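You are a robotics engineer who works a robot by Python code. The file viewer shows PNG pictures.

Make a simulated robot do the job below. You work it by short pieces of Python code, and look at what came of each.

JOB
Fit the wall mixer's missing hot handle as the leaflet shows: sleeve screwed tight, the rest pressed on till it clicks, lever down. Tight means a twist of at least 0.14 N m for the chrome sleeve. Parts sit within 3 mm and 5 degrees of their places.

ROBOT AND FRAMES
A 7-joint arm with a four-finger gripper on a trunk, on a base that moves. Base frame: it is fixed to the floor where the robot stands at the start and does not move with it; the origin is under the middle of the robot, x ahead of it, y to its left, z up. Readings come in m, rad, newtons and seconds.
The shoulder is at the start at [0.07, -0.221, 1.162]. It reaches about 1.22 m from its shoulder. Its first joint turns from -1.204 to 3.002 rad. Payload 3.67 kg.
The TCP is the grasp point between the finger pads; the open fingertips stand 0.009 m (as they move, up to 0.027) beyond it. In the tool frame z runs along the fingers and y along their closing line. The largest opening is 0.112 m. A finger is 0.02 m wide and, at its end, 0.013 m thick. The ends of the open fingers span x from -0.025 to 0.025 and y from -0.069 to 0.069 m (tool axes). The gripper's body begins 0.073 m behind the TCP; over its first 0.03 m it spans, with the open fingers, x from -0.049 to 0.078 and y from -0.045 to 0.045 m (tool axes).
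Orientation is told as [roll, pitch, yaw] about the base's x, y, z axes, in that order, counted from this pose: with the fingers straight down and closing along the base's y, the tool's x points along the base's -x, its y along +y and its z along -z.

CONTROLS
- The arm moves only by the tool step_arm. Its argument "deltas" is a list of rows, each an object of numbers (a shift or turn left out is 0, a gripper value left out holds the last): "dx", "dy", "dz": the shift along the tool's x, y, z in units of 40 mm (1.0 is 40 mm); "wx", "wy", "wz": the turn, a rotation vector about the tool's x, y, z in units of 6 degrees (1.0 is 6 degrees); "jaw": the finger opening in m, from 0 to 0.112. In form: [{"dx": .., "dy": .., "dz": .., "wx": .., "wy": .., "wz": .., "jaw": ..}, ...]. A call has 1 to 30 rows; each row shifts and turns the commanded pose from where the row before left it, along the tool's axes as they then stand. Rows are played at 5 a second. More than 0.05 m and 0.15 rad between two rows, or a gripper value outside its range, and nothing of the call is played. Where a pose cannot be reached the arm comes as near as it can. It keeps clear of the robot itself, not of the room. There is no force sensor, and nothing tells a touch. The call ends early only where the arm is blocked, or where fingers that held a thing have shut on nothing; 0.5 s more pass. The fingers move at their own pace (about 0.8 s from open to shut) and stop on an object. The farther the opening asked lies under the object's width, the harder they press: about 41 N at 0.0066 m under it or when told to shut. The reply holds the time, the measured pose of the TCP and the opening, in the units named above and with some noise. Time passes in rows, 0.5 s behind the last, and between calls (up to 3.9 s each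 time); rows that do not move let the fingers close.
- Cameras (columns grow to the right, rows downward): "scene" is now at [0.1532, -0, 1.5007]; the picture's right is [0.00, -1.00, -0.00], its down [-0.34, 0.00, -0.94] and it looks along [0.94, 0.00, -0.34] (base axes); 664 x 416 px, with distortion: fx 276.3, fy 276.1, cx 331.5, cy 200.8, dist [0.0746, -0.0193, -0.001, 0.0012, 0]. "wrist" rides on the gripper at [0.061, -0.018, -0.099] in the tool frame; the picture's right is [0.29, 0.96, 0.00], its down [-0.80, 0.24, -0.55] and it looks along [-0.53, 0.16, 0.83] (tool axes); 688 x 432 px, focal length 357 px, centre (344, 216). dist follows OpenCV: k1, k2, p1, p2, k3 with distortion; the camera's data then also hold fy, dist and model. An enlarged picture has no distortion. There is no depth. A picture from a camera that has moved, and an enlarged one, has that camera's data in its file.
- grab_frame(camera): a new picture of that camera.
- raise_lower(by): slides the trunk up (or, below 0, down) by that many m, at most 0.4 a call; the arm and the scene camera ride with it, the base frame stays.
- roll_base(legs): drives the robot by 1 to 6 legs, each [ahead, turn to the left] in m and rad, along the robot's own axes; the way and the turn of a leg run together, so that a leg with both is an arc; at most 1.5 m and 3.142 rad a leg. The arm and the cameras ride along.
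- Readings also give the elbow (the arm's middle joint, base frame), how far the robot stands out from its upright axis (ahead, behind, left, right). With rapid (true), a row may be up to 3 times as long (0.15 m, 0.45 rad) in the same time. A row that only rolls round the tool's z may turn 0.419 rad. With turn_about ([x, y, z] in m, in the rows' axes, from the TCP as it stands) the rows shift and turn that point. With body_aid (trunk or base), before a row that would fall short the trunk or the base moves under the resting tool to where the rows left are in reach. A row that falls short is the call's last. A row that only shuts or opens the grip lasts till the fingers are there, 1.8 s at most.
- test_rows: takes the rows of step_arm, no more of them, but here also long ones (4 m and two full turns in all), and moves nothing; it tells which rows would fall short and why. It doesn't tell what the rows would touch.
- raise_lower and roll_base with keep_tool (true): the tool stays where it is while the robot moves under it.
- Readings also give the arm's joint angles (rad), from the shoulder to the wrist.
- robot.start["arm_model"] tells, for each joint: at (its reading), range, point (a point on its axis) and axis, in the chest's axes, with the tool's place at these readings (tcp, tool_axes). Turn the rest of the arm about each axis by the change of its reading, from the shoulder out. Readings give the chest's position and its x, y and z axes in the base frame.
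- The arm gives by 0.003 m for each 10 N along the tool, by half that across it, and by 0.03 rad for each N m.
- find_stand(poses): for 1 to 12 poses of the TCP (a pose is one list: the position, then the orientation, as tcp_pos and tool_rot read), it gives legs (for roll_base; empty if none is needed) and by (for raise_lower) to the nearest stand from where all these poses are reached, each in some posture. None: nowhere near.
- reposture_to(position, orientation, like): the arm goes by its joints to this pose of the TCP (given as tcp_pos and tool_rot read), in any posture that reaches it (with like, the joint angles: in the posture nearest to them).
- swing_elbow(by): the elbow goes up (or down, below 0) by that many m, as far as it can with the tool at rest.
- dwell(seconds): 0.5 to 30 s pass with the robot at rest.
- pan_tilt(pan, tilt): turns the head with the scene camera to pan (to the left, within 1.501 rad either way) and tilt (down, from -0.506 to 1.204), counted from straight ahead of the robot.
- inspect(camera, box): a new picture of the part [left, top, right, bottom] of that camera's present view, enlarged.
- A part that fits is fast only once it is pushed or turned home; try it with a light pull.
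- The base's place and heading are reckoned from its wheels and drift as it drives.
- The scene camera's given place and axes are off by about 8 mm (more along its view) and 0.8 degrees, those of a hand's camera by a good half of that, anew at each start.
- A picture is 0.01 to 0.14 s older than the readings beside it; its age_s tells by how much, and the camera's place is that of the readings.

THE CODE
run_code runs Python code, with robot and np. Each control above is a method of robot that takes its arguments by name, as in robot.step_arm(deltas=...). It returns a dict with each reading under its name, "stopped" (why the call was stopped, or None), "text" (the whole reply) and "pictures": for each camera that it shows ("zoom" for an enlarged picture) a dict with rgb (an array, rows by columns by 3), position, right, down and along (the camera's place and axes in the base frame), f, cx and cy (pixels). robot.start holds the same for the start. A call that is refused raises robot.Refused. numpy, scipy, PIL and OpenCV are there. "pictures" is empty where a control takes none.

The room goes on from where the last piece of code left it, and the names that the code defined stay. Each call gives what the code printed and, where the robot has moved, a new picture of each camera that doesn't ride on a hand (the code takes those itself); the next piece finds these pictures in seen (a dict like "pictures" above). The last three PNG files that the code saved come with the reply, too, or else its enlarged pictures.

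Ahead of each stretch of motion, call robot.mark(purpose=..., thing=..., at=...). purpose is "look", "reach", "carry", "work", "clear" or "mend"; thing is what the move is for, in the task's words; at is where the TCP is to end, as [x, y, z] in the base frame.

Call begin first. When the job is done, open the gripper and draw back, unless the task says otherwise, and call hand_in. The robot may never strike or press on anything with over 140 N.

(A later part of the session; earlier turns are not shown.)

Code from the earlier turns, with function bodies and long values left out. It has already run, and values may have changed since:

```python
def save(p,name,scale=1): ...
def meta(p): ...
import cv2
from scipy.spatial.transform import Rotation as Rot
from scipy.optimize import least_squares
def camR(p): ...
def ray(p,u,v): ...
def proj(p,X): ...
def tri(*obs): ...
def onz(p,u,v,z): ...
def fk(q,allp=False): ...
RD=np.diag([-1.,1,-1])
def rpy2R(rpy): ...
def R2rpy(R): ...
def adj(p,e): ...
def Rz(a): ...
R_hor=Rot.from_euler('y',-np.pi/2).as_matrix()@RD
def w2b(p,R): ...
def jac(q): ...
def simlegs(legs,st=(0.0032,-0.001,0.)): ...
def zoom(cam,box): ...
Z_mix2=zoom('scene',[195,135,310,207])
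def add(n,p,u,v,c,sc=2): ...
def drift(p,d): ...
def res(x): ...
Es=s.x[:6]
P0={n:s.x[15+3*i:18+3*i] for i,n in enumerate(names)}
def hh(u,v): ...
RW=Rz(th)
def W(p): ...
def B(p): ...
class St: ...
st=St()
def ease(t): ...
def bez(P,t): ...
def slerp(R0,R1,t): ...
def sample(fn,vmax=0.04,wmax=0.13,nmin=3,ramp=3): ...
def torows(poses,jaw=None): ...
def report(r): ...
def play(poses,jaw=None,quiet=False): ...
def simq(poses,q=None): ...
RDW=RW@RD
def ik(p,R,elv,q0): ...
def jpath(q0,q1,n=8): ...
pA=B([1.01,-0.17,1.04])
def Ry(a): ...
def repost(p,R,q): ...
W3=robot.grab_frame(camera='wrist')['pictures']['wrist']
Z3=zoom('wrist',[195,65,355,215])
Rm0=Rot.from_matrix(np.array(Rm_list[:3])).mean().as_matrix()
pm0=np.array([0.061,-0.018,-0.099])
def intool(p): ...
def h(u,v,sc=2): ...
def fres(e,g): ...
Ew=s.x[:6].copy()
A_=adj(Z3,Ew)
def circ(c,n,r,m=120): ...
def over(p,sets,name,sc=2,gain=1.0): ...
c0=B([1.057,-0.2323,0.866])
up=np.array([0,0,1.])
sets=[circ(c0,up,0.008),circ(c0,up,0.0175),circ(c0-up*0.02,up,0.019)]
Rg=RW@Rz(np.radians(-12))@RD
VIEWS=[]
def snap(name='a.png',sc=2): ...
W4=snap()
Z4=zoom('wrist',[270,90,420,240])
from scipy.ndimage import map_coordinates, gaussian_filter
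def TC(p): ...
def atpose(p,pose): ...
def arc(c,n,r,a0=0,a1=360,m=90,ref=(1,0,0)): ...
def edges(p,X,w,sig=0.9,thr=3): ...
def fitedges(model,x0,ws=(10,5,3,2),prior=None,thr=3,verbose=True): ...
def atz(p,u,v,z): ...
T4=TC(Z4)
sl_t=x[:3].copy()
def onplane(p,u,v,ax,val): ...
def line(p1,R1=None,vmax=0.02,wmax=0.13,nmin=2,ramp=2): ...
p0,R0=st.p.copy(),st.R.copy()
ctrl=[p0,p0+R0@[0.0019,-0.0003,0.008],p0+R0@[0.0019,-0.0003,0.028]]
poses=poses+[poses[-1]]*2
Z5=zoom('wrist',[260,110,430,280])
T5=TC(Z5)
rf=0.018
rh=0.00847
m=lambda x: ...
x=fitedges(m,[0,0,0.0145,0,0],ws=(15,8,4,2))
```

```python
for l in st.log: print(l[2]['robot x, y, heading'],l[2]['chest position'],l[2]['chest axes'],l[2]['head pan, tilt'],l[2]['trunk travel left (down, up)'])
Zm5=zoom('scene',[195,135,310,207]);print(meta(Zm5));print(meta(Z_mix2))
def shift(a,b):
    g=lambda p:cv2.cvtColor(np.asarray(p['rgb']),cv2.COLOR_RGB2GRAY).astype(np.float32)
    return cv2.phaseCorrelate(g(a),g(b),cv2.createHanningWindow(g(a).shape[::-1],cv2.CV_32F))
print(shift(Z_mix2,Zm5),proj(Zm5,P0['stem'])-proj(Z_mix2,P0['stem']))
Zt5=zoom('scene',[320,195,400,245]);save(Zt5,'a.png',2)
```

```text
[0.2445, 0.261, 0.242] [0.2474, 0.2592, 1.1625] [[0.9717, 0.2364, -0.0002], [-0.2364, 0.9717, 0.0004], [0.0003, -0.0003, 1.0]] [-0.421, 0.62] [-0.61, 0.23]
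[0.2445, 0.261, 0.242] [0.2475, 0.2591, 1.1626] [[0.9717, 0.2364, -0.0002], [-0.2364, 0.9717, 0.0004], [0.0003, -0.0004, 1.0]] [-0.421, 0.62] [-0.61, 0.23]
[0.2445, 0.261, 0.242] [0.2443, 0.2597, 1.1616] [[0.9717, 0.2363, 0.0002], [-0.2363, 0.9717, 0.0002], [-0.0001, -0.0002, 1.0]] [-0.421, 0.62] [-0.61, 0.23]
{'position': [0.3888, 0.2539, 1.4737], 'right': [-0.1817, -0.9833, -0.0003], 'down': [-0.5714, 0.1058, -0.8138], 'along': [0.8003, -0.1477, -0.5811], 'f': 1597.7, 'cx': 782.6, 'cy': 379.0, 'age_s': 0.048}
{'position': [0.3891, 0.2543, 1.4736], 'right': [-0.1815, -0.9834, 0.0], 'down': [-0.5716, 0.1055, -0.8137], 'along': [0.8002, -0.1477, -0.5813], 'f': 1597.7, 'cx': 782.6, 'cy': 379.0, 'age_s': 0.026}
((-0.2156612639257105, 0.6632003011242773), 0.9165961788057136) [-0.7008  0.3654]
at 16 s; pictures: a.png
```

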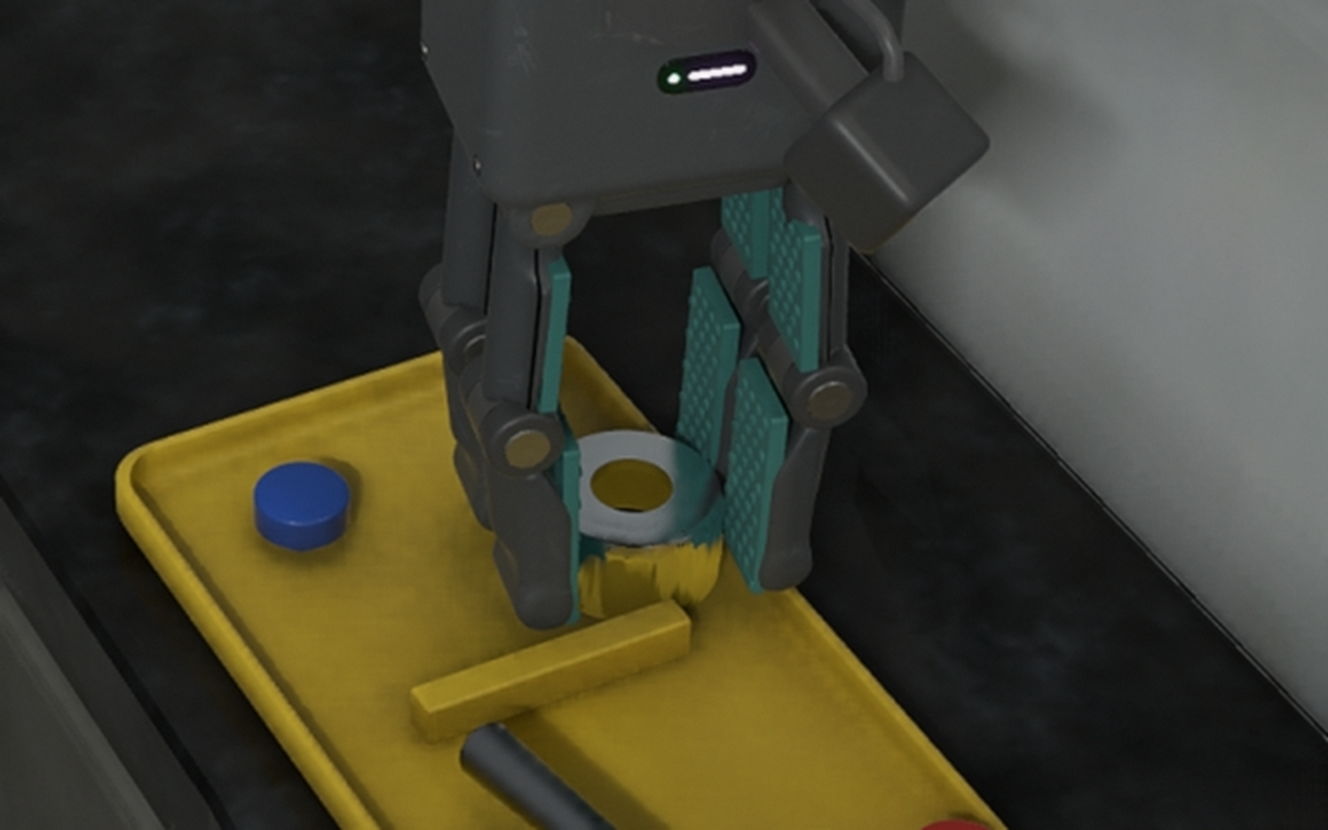

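```python
CP=np.array([0.2474,0.2593,1.1625]);CRm=np.array([[0.9717,0.2364,-0.0002],[-0.2364,0.9717,0.0003],[0.0002,-0.0003,1.0]]).T
def fkb(q):
    p_,R_,J,P,A=jac(np.array(q,float));return CRm@p_+CP,Rot.from_matrix(CRm@R_).as_matrix(),P@CRm.T+CP
def ikv(p,R,q0,sw=0.0):
    def f(q):
        p_,R_,P=fkb(q);n=np.cross([0,0,1],P[5]-P[1]);n/=np.linalg.norm(n)
        return np.concatenate([p_-p,0.3*Rot.from_matrix(R@R_.T).as_rotvec(),[0.3*((P[3]-P[1])@n-sw)]])
    s=least_squares(f,q0);assert s.cost<1e-8;return s.x
def jcurve(keys,q7s,vmax=0.042,wmax=0.14):
    q=np.array(st.last['joint angles'],float);Q=[]
    for (p,R),g in zip(keys,q7s):
        q0=q.copy();q0[4]=0;q0[5]=g[0];q0[6]=g[1];q=ikv(p,R,q0);Q.append(q)
    return sample(lambda t:fkb(bez(Q,t))[:2],vmax=vmax,wmax=wmax),Q
g1=W(P0['g1top']);sp=W(P0['spout'])
def clear(poses):
    for p,R in poses:
        pw,Rw=W(p),RW.T@R;wr=pw-0.2215*Rw[:,2];cam=pw+Rw@[0.065,-0.02,-0.11];body=pw-0.11*Rw[:,2]
        dg=lambda a:np.hypot(max(np.hypot(*(a-g1)[:2])-0.037,0),max(a[2]-g1[2],0))
        ds=lambda a:np.hypot(np.hypot(*(a-sp)[:2]),max(sp[2]-a[2],0))-0.012
        print('tcp',pw.round(3),'z',Rw[:,2].round(2),'glass: wr %.3f body %.3f cam %.3f | spout: body %.3f cam %.3f | wall: cam %.3f wr %.3f'%(dg(wr),dg(body),dg(cam),ds(body),ds(cam),cam[1]+0.334,wr[1]+0.334))
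th2=np.radians(14.7);RH=Rz(th2)@R_hor
pS1=B([1.205,0.009,1.002]);RS1=RH@Rz(-np.radians(80))
keys=[(st.p,st.R),(st.p+[0,0,0.07],st.R),(st.p+B([0.02,0.01,0.17]),st.R),(B([1.17,-0.04,1.02]),RW@Ry(-1.2)@RD@Rz(-1.0)),(pS1,RS1)]
poses,Q=jcurve(keys,[(-.6,-.1),(-.6,-.1),(-.7,-.1),(.8,-1),(1.2,-1.4)])
print(np.array(Q),len(poses));clear(poses);print(robot.test_rows(deltas=torows(poses))['text'])
```

```text
[[ 2.308   0.2026 -0.1815  1.7008  0.0005 -0.5886 -0.0749]
 [ 2.4098  0.1833 -0.201   1.7089  0.0005 -0.6823 -0.0748]
 [ 2.5101  0.1494 -0.2017  1.639   0.0004 -0.8559 -0.0539]
 [ 2.4181 -0.0005 -0.0002  2.0176 -0.0164  0.7997 -0.993 ]
 [ 2.2247 -0.0628  0.0474  1.9199  0.0636  1.2681 -1.4151]] 20
tcp [ 1.056 -0.232  0.886] z [ 0. -0. -1.] glass: wr 0.345 body 0.317 cam 0.293 | spout: body 0.347 cam 0.380 | wall: cam 0.096 wr 0.102
tcp [ 1.059 -0.231  0.909] z [ 0.01 -0.   -1.  ] glass: wr 0.354 body 0.320 cam 0.296 | spout: body 0.338 cam 0.372 | wall: cam 0.097 wr 0.103
tcp [ 1.073 -0.223  0.941] z [ 0.06 -0.02 -1.  ] glass: wr 0.363 body 0.323 cam 0.300 | spout: body 0.319 cam 0.357 | wall: cam 0.102 wr 0.114
tcp [ 1.091 -0.211  0.956] z [ 0.15 -0.04 -0.99] glass: wr 0.357 body 0.320 cam 0.299 | spout: body 0.300 cam 0.343 | wall: cam 0.111 wr 0.132
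tcp [ 1.109 -0.198  0.963] z [ 0.24 -0.06 -0.97] glass: wr 0.346 body 0.314 cam 0.296 | spout: body 0.283 cam 0.331 | wall: cam 0.119 wr 0.148
tcp [ 1.125 -0.185  0.966] z [ 0.33 -0.07 -0.94] glass: wr 0.332 body 0.308 cam 0.293 | spout: body 0.268 cam 0.320 | wall: cam 0.127 wr 0.164
tcp [ 1.14  -0.172  0.968] z [ 0.42 -0.08 -0.9 ] glass: wr 0.316 body 0.300 cam 0.289 | spout: body 0.253 cam 0.309 | wall: cam 0.136 wr 0.180
tcp [ 1.154 -0.158  0.97 ] z [ 0.5  -0.09 -0.86] glass: wr 0.300 body 0.293 cam 0.286 | spout: body 0.238 cam 0.299 | wall: cam 0.145 wr 0.195
tcp [ 1.167 -0.143  0.972] z [ 0.58 -0.09 -0.81] glass: wr 0.282 body 0.284 cam 0.283 | spout: body 0.224 cam 0.288 | wall: cam 0.154 wr 0.210
tcp [ 1.178 -0.128  0.975] z [ 0.66 -0.08 -0.75] glass: wr 0.264 body 0.276 cam 0.279 | spout: body 0.211 cam 0.277 | wall: cam 0.164 wr 0.225
tcp [ 1.187 -0.112  0.978] z [ 0.73 -0.08 -0.68] glass: wr 0.245 body 0.267 cam 0.276 | spout: body 0.198 cam 0.265 | wall: cam 0.175 wr 0.239
tcp [ 1.194 -0.096  0.982] z [ 0.79 -0.07 -0.61] glass: wr 0.226 body 0.258 cam 0.272 | spout: body 0.186 cam 0.254 | wall: cam 0.186 wr 0.253
tcp [ 1.2   -0.08   0.986] z [ 0.85 -0.06 -0.53] glass: wr 0.207 body 0.249 cam 0.267 | spout: body 0.175 cam 0.242 | wall: cam 0.199 wr 0.267
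tcp [ 1.204 -0.063  0.991] z [ 0.9  -0.04 -0.44] glass: wr 0.186 body 0.239 cam 0.261 | spout: body 0.165 cam 0.230 | wall: cam 0.211 wr 0.281
tcp [ 1.206 -0.047  0.995] z [ 0.94 -0.03 -0.35] glass: wr 0.166 body 0.229 cam 0.255 | spout: body 0.157 cam 0.219 | wall: cam 0.224 wr 0.294
tcp [ 1.207 -0.031  1.   ] z [ 0.97 -0.02 -0.26] glass: wr 0.146 body 0.219 cam 0.247 | spout: body 0.151 cam 0.208 | wall: cam 0.238 wr 0.307
tcp [ 1.206 -0.015  1.003] z [ 0.99 -0.   -0.16] glass: wr 0.125 body 0.209 cam 0.239 | spout: body 0.148 cam 0.198 | wall: cam 0.252 wr 0.320
tcp [ 1.205 -0.002  1.004] z [ 1.    0.   -0.08] glass: wr 0.108 body 0.201 cam 0.231 | spout: body 0.147 cam 0.190 | wall: cam 0.264 wr 0.332
tcp [1.205 0.006 1.003] z [ 1.    0.01 -0.02] glass: wr 0.099 body 0.197 cam 0.226 | spout: body 0.148 cam 0.186 | wall: cam 0.272 wr 0.339
tcp [1.205 0.009 1.002] z [ 1.    0.01 -0.  ] glass: wr 0.095 body 0.196 cam 0.224 | spout: body 0.149 cam 0.184 | wall: cam 0.275 wr 0.342
every row is in reach
at 16 s; pictures: scene
```

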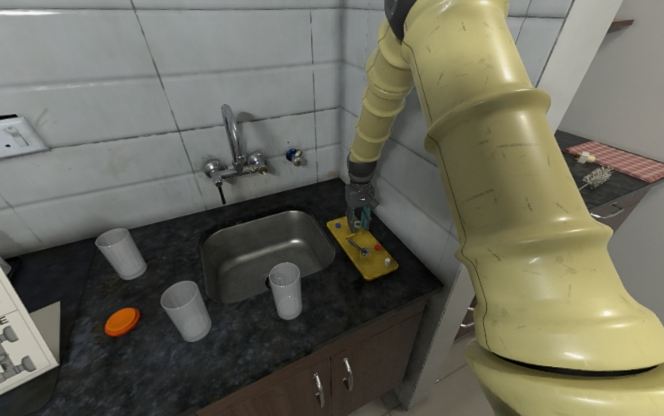

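```python
robot.mark(purpose='carry',thing='chrome sleeve',at=B([1.268,0.009,1.002]).tolist())
r=play(poses)
W6=snap();Z6=zoom('wrist',[250,70,440,250]);save(Z6,'b.png',2)
Zs6=zoom('scene',[215,135,330,207]);save(Zs6,'c.png',2)
```

```text
t 20.8 stopped None | cmdW [1.205 0.009 1.002] measW [1.2074 0.0099 1.0019] | err tool mm [-0.9  0.3  2.4] mrad [-2.2  3.3 -0.5] | grip 0.036
   q [2.224, -0.215, -0.07, 1.916, 0.117, 1.246, -1.248] elbowW [0.7953 0.0707 1.4435] chest [0.2455, 0.2604, 1.1623]
cam-derived tcp err (tool mm) [-1.  -0.2  1.2] mrad [-2.3  4.1 -1.8]
fk tcp err (tool mm) [-2.4 -0.1  0.2] mrad [-2.   2.5 -1.4]
at 21 s; pictures: scene, a.png, b.png, c.png
```

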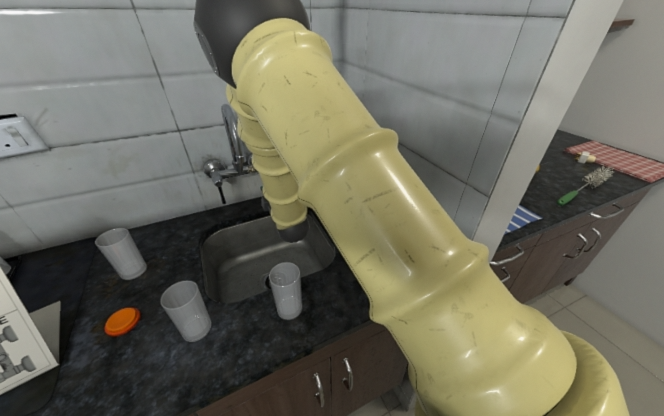

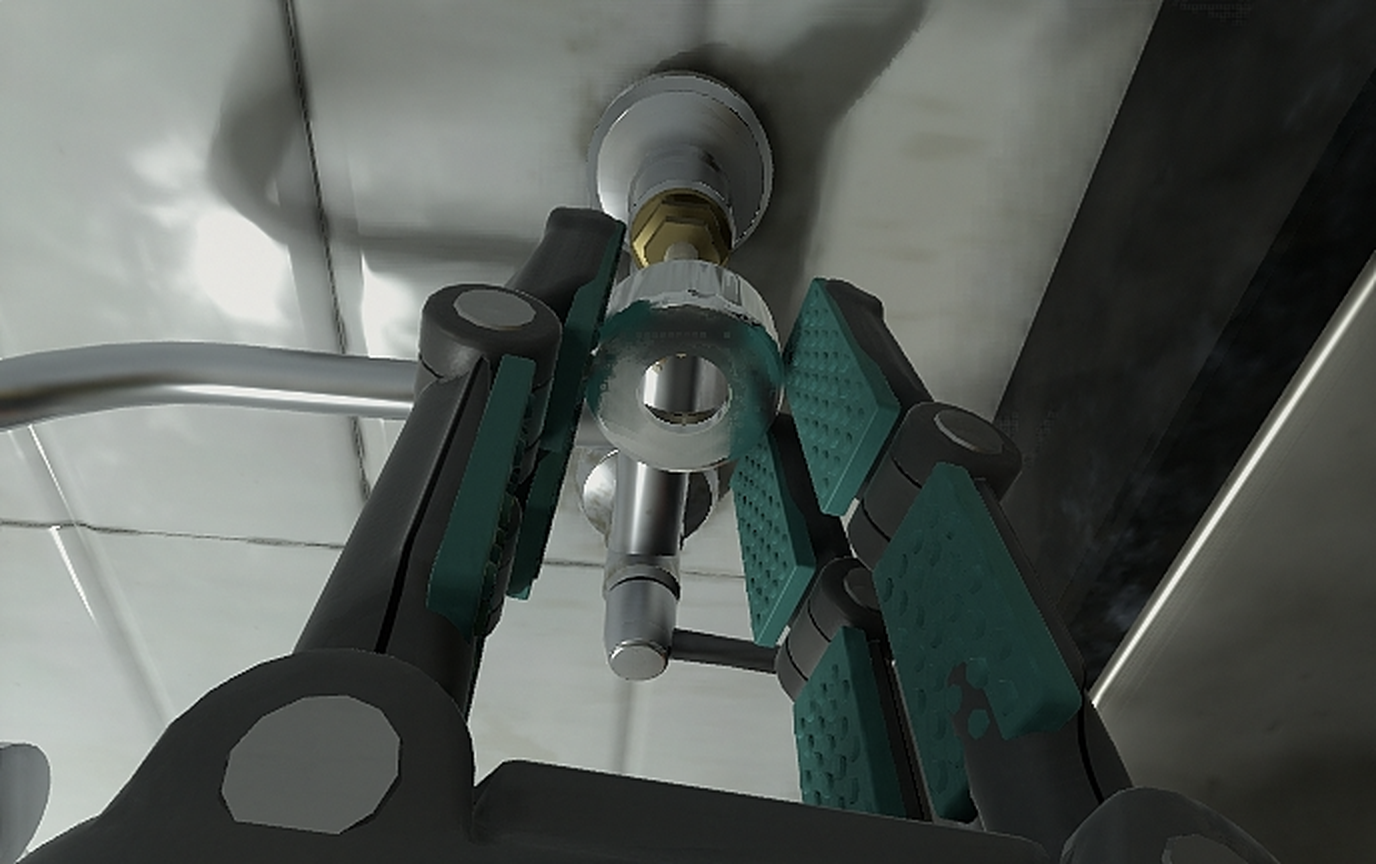

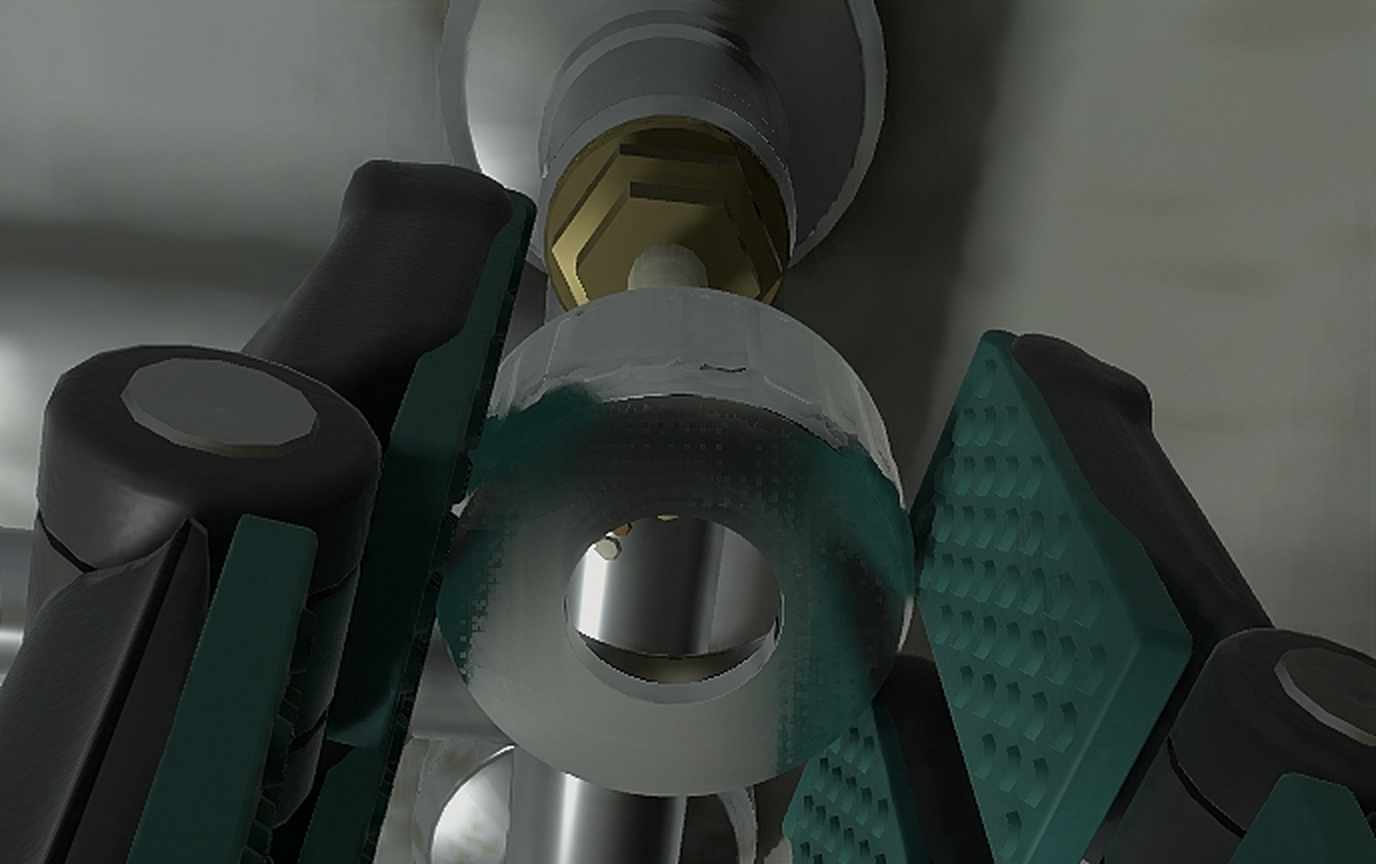

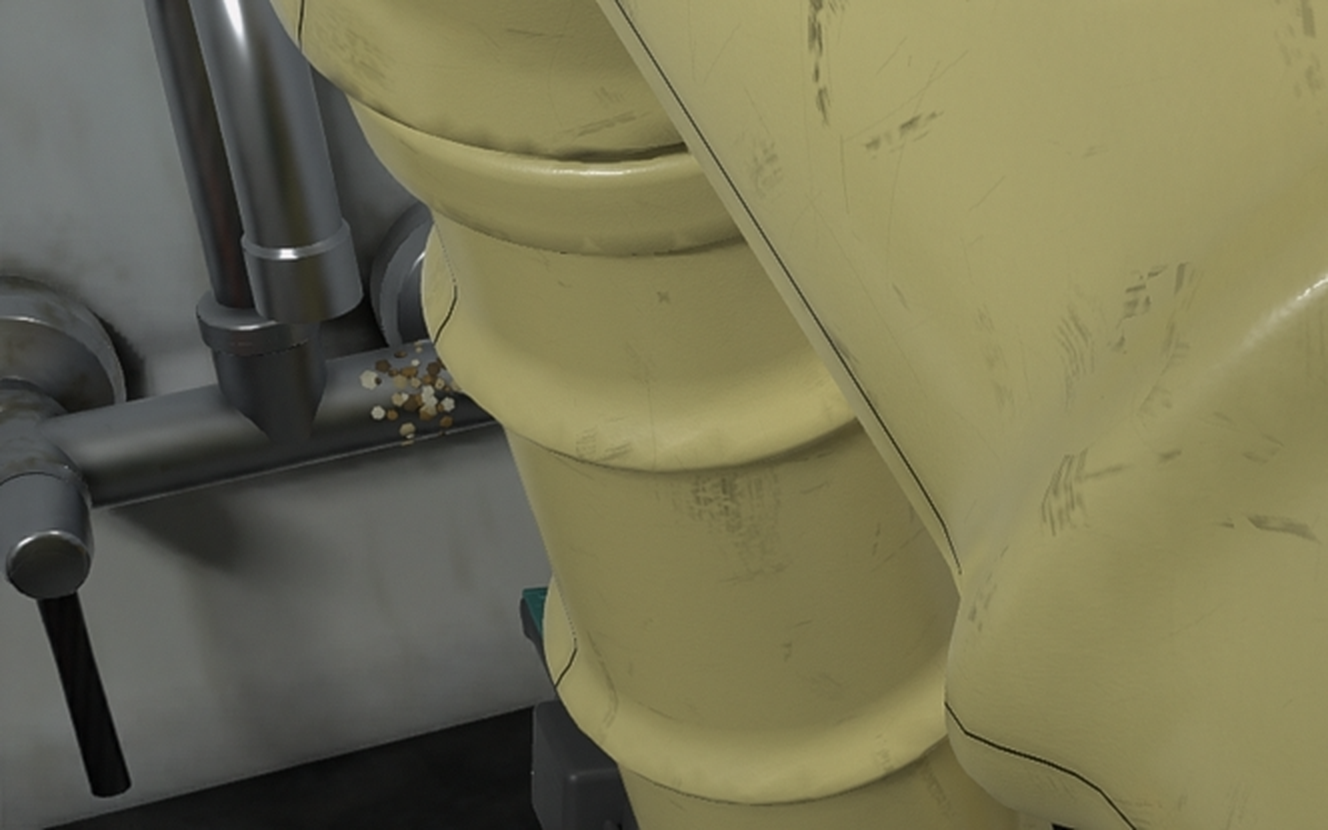

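```python
Z6b=zoom('wrist',[283,76,398,148]);save(Z6b,'a.png',2)
Z6r=zoom('wrist',[260,28,420,136]);save(Z6r,'b.png',2)
Z6c=zoom('wrist',[270,260,420,355]);save(Z6c,'c.png',2)
Z6s=zoom('wrist',[280,122,400,242])
def fit_sleeve(Z,x0=(0,0,0.0165,0,0),ws=(10,5,3,2),name=None):
    T=TC(Z)
    m=lambda x:[(T,arc(x[:3],[x[3],x[4],1],rh)),(T,arc(x[:3],[x[3],x[4],1],rf,-40,30)),(T,arc(x[:3],[x[3],x[4],1],rf,140,200)),(T,arc(x[:3]+x[5]*np.array([x[3],x[4],1]),[x[3],x[4],1],0.019,-55,45))]
    x=fitedges(m,[*x0,0.02],ws=ws)
    if name: over(T,[X for _,X in m(x)],name)
    return x
print(fit_sleeve(Z6s)*1000,fit_sleeve(Z6)*1000,fit_sleeve(Z5)*1000)
```

```text
n 343 rms 0.43
n 340 rms 0.38
n 358 rms 0.31
[-0.0352 -0.0444 16.6639  3.1753  2.901  19.2057] [ 0.1145 -0.0557 16.3895  7.4282 -4.118  18.9607] [-0.0544 -0.1995 16.6053  9.9068  9.4595 19.2   ]
at 21 s; pictures: a.png, b.png, c.png
```

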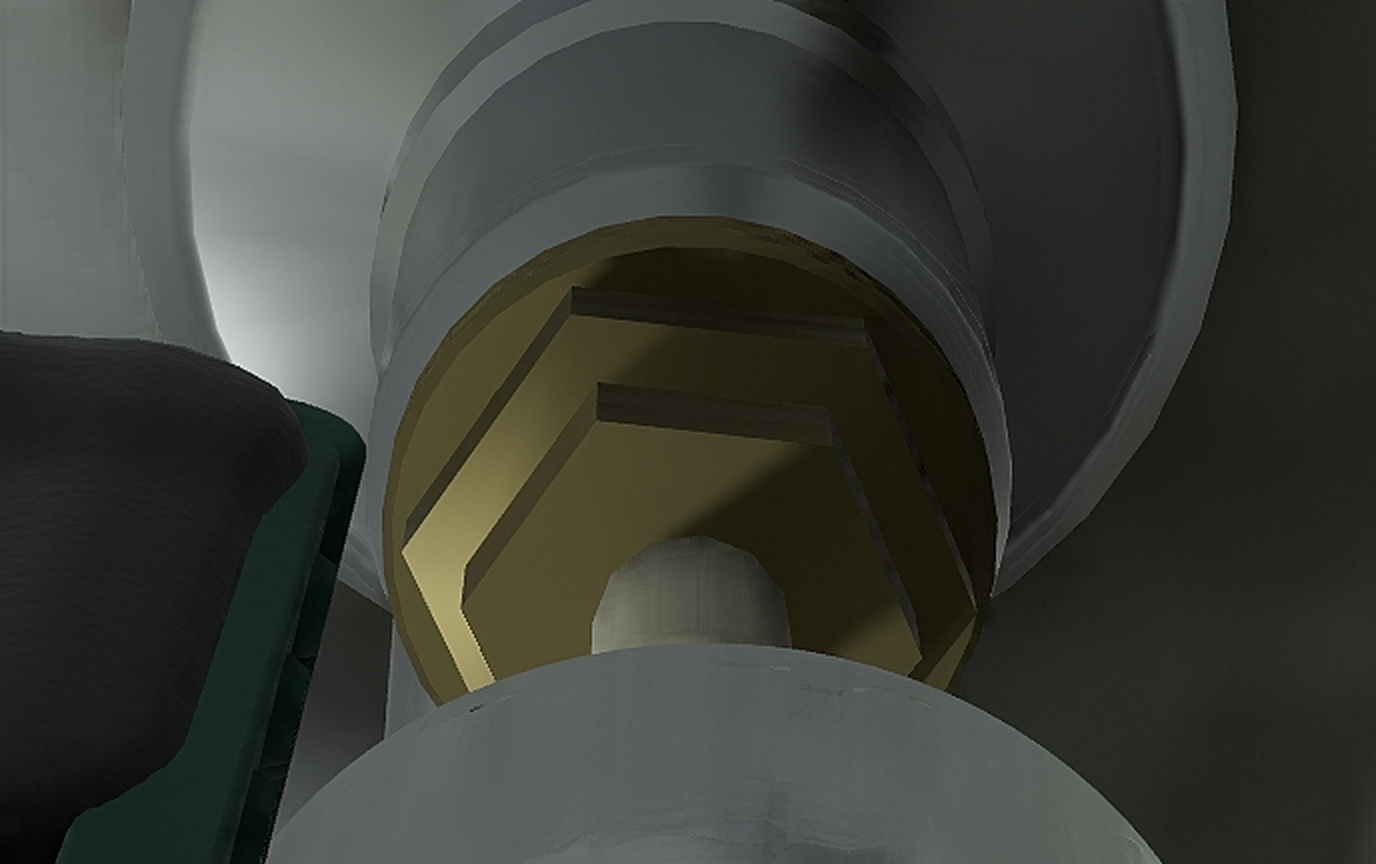

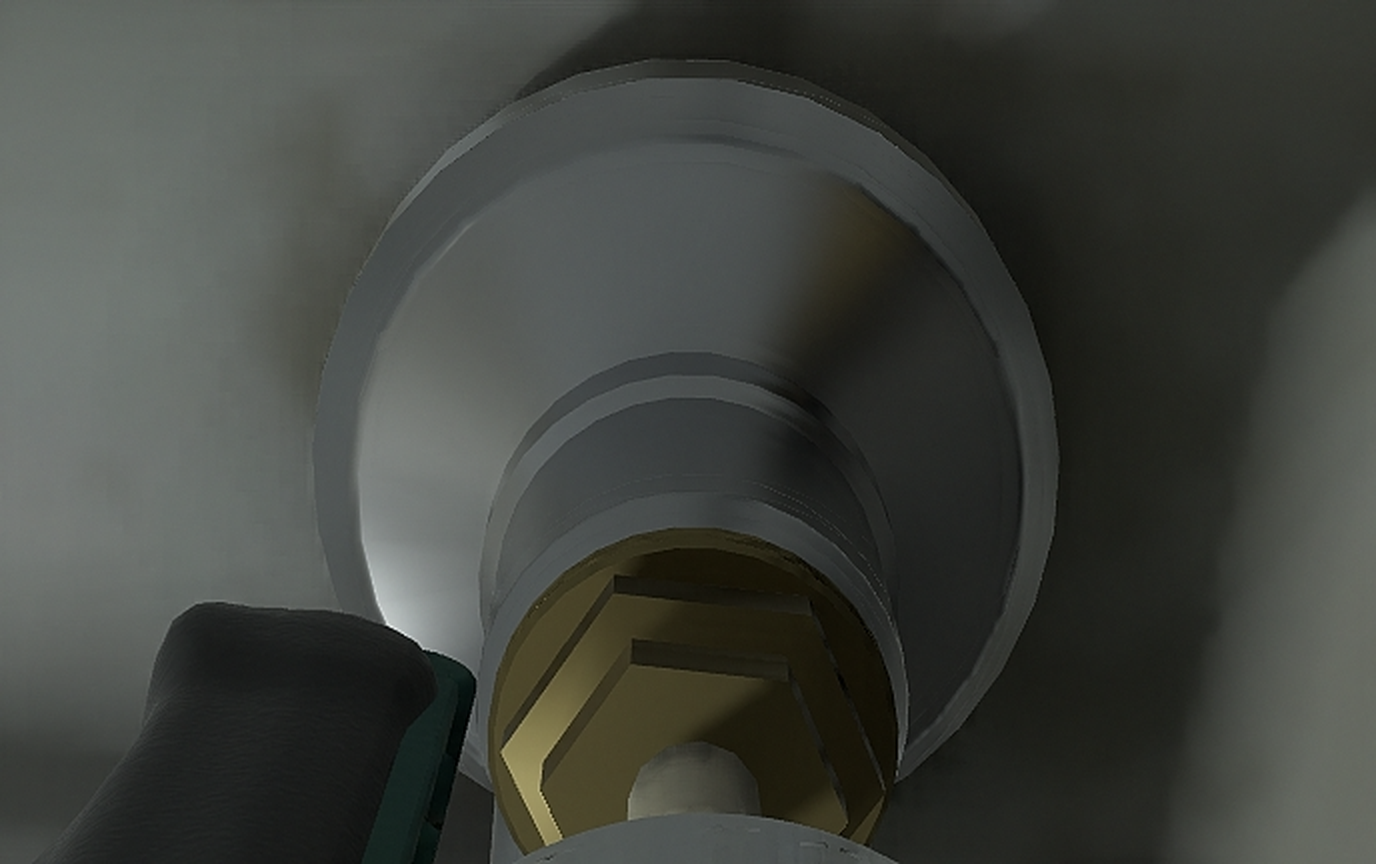

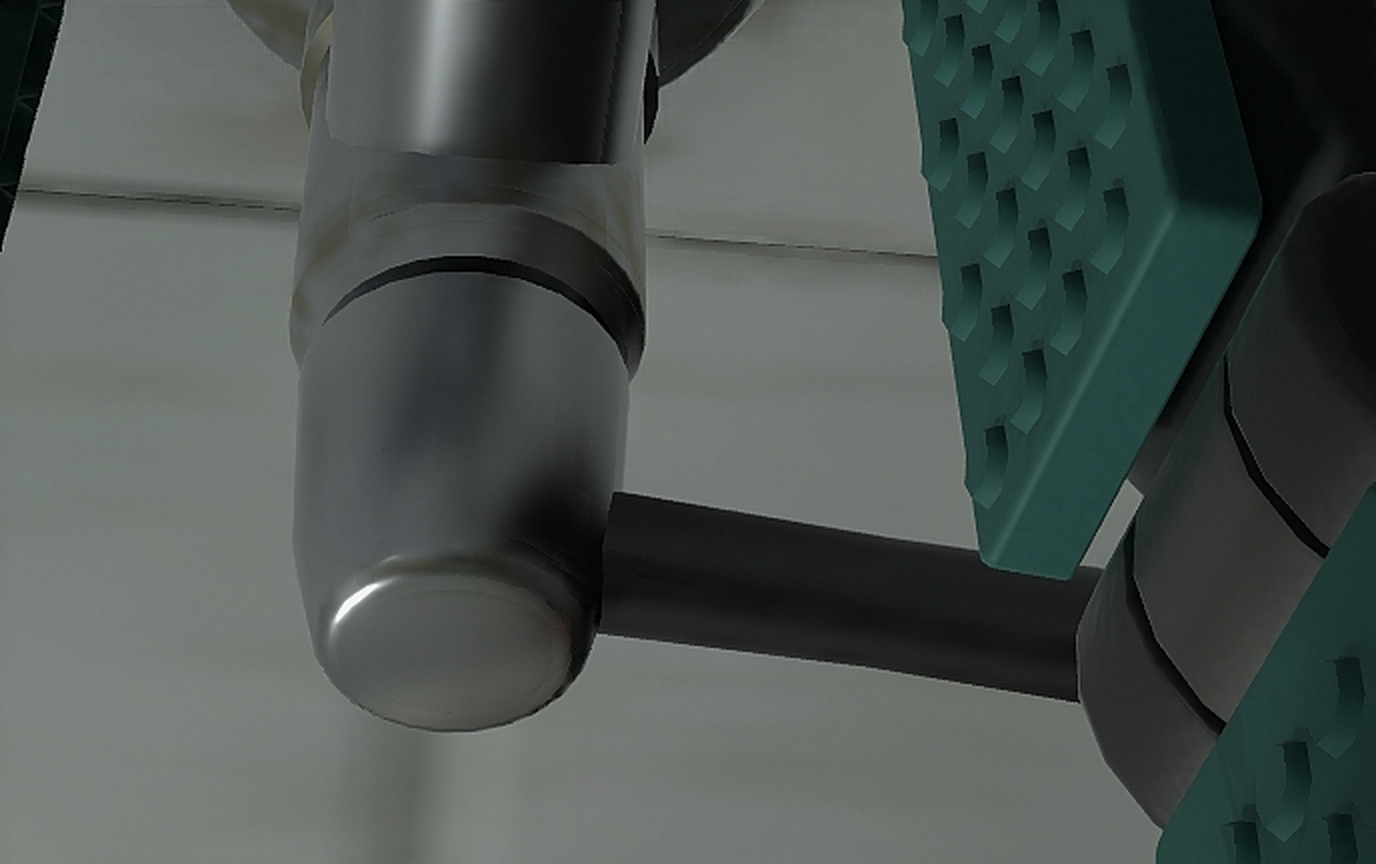

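```python
X,e=tri((atpose(Z6b,W6['cmd']),*h(691.5,633)),(adj(Z_mix2,Es),*h(788,427)));print(W(X),e)
p0,R0=st.p.copy(),st.R.copy()
p1=p0+RH[:,2]*0.012
poses=line(p1,RH@Rz(-np.radians(170)),wmax=0.145,ramp=2);print(len(poses))
clear(poses[-1:])
r=play(poses)
W7=snap();Z7b=zoom('wrist',[283,80,398,152]);save(Z7b,'b.png',2);Z7r=zoom('wrist',[260,28,420,136]);save(Z7r,'c.png',2)
```

```text
[1.2974 0.0103 1.0024] [0.0003, 0.0003]
13
tcp [1.217 0.009 1.002] z [ 1.    0.01 -0.  ] glass: wr 0.105 body 0.208 cam 0.226 | spout: body 0.143 cam 0.096 | wall: cam 0.351 wr 0.342
t 23.9 stopped None | cmdW [1.217  0.0091 1.002 ] measW [1.2171 0.01   1.0014] | err tool mm [-0.8 -0.8  0.1] mrad [ 2.1  2.5 -1.8] | grip 0.036
   q [2.204, -0.276, -0.131, 1.887, 0.133, 1.225, -2.744] elbowW [0.7979 0.1014 1.4304] chest [0.2456, 0.2601, 1.1627]
cam-derived tcp err (tool mm) [-0.3 -0.   1.8] mrad [ 0.7  3.4 -0.6]
fk tcp err (tool mm) [-0.5  0.4 -0.6] mrad [-0.9  1.4 -1.4]
at 24 s; pictures: scene, a.png, b.png, c.png
```

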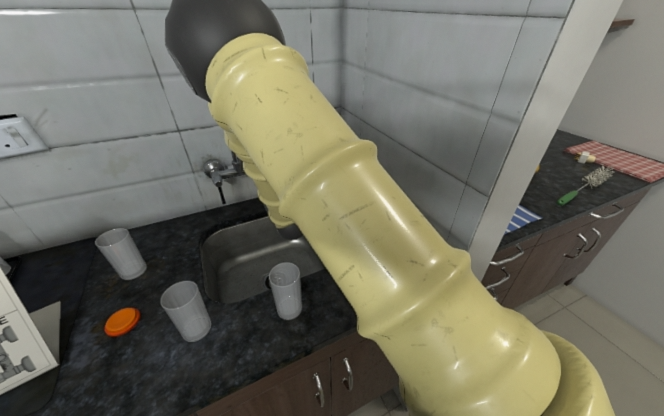

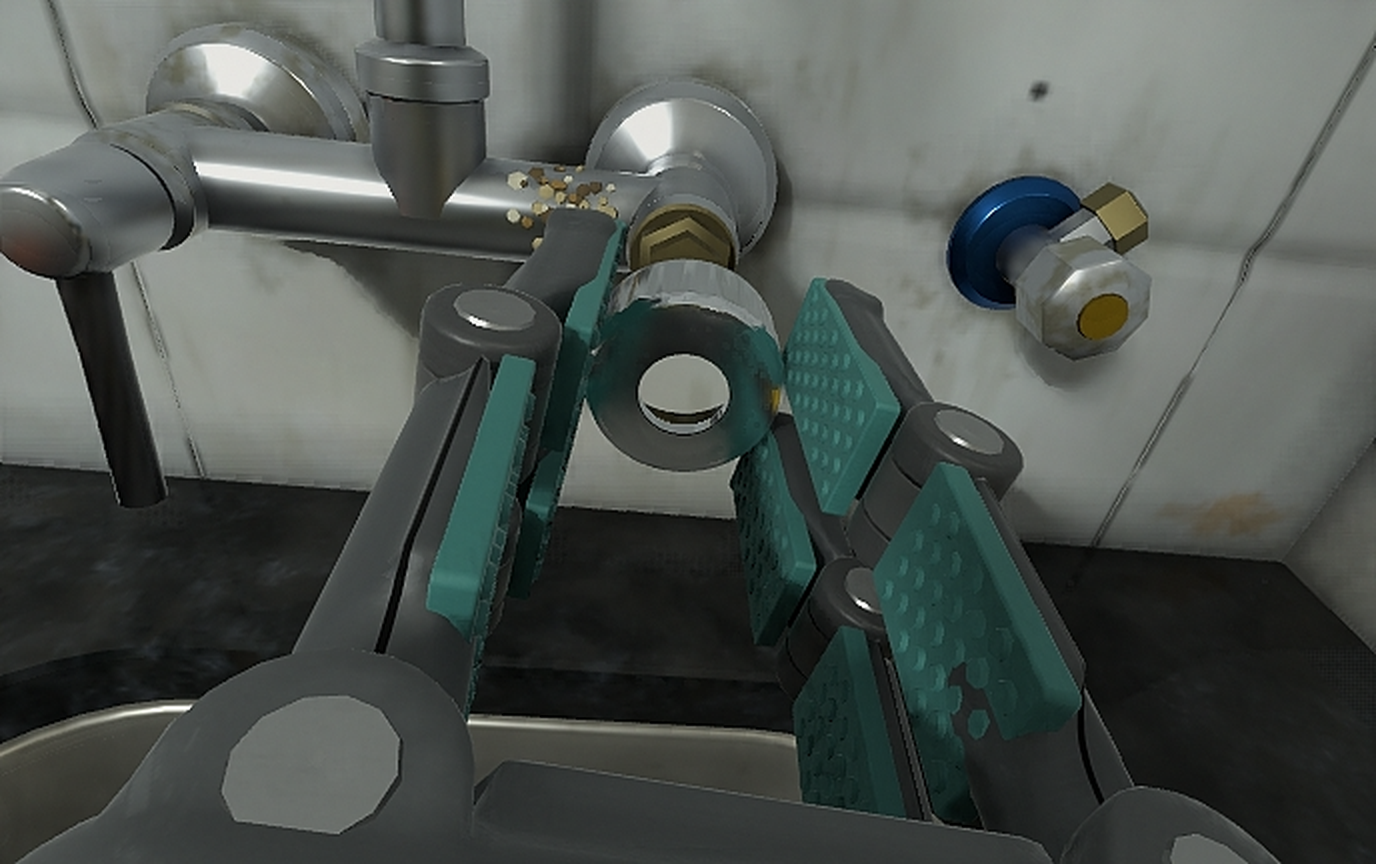

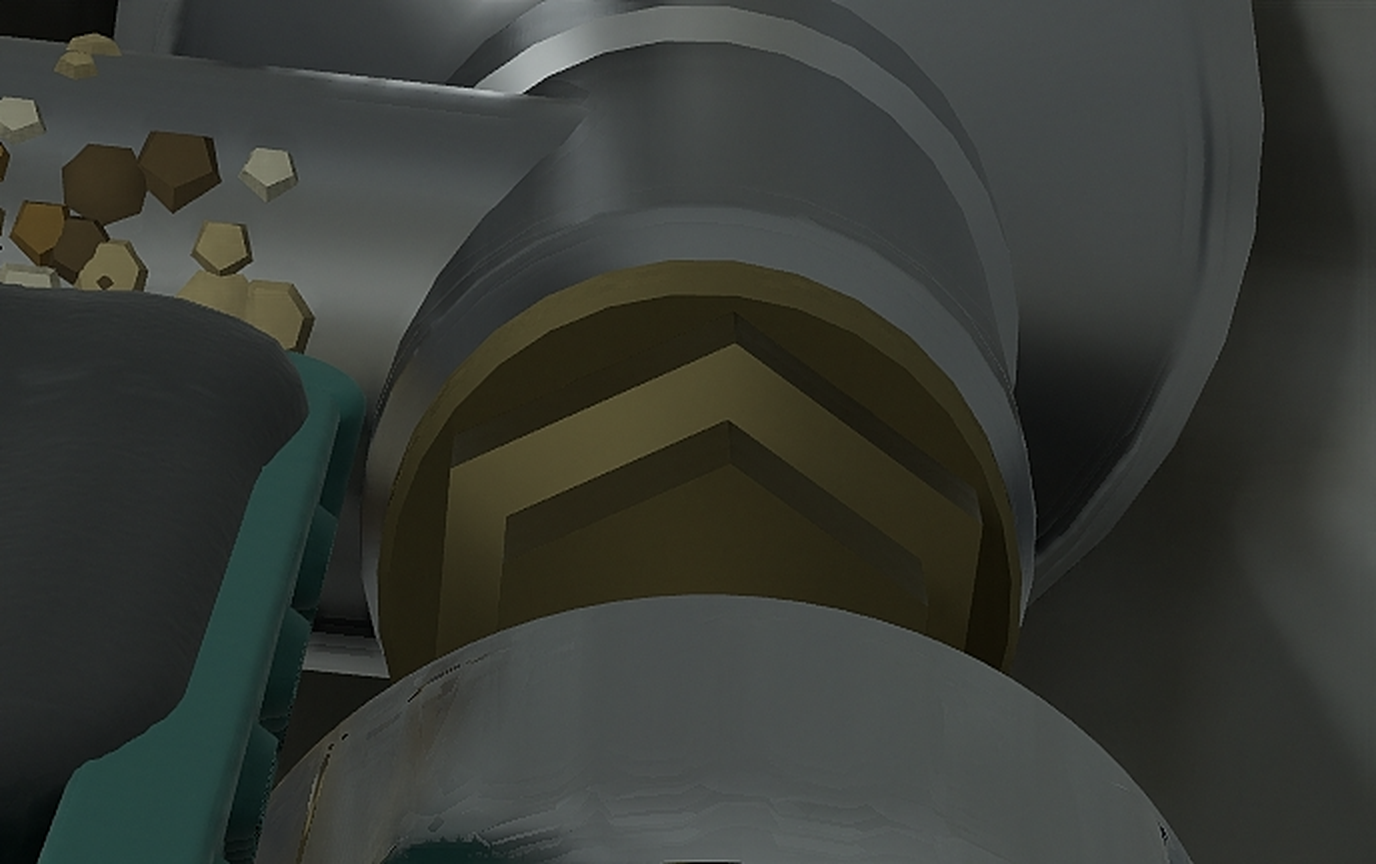

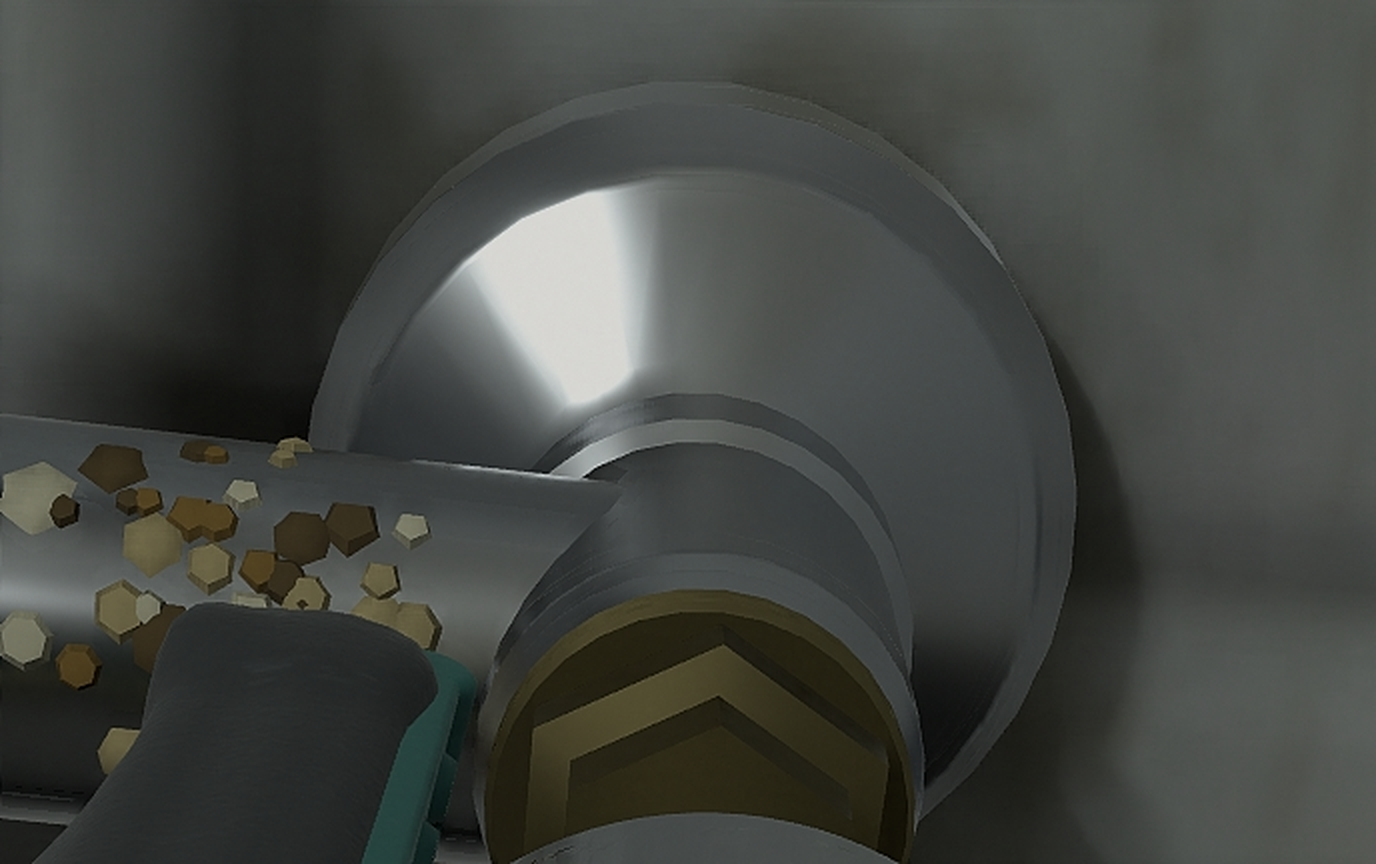

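```python
HO=[(0,'Lf',180,402,551),(0,'Lf',240,571,315),(0,'Lf',300,866,348),(0,'Lf',0,977,614),(0,'Lb',180,405,521),(0,'Lb',240,573,286),(0,'Lb',300,863,319),
(0,'Sb',180,464,567),(0,'Sb',240,598,381),(0,'Sb',300,829,408),(0,'Sf',180,462,609),(0,'Sf',240,597,420),(0,'Sf',300,833,447),(0,'Sf',0,921,657),
(1,'Lf',120,450,469),(1,'Lf',180,735,344),(1,'Lf',240,981,521),(1,'Lb',120,454,435),(1,'Lb',180,735,312),(1,'Lb',240,977,490),(1,'Sb',120,506,517),(1,'Sb',180,728,420),(1,'Sb',240,922,561),(1,'Sf',180,729,463)]
def pert(pose,e): return pose[0]+pose[1]@e[:3],pose[1]@Rot.from_rotvec(e[3:6]).as_matrix()
V0=(B([1.303,0.0103,1.0024]),RH)
def unpack(x):
    V=pert(V0,x[:6]);ps=[pert(W6['cmd'],x[6:12]),pert(W7['cmd'],x[12:18])];return V,ps,x[18:]
e6=np.r_[0,0,0,-0.0022,0.0033,-0.001];e7=np.r_[0,0,0,0.0007,0.0025,-0.0012];se=np.r_[[0.0004]*3,[0.0025]*3]
def hexres(x):
    V,ps,g=unpack(x);r=[(x[6:12]-e6)/se,(x[12:18]-e7)/se]
    for i,kd,a,u,v in HO:
        rr=g[0] if kd[0]=='L' else g[1];z={'Lf':0,'Lb':g[2],'Sb':0,'Sf':g[3]}[kd]
        X=V[0]+V[1]@[rr*np.cos(np.radians(a)),rr*np.sin(np.radians(a)),z]
        r.append((proj(atpose([Z6b,Z7b][i],ps[i]),X)-h(u,v))/0.6)
    return np.concatenate(r)
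s=least_squares(hexres,np.r_[np.zeros(6),e6,e7,0.014,0.011,0.004,-0.005],x_scale=1e-3);print(s.cost,s.x*1000)
def rings(x):
    V,ps,g=unpack(x);out=[]
    for i,(Zb,Zr) in enumerate([(Z6b,Z6r),(Z7b,Z7r)]):
        cb,cr=atpose(Zb,ps[i]),atpose(Zr,ps[i]);ref=[W6,W7][i]['cmd'][1]@[0.958,-0.287,0]
        A=lambda z,r,a0,a1:arc(V[0]+V[1][:,2]*z,V[1][:,2],r,a0,a1,40,ref)
        out+=[(cb,A(g[2],g[4],-50,50)),(cb,A(g[5],g[4],-80,80)),(cr,A(g[6],g[7],-45,70)),(cr,A(g[8],g[9],-70,100))]
    return out
x0=np.r_[s.x,0.015,0.009,0.047,0.0178,0.085,0.035]
over(rings(x0)[2][0],[X for _,X in rings(x0)[:4]],'a.png',gain=1.4);over(rings(x0)[6][0],[X for _,X in rings(x0)[4:]],'b.png',gain=1.4)
```

```text
84.08385686896274 [ 0.6224 -1.0512 -2.4768 -4.8893 -2.1323  0.2467 -0.0925  0.2055  0.1227 -3.769   3.3958 -2.8309  0.2055  0.0925 -0.1227  0.8348  3.9763  0.6281
 13.4958 10.4211  4.9788 -6.277 ]
at 24 s; pictures: a.png, b.png
```

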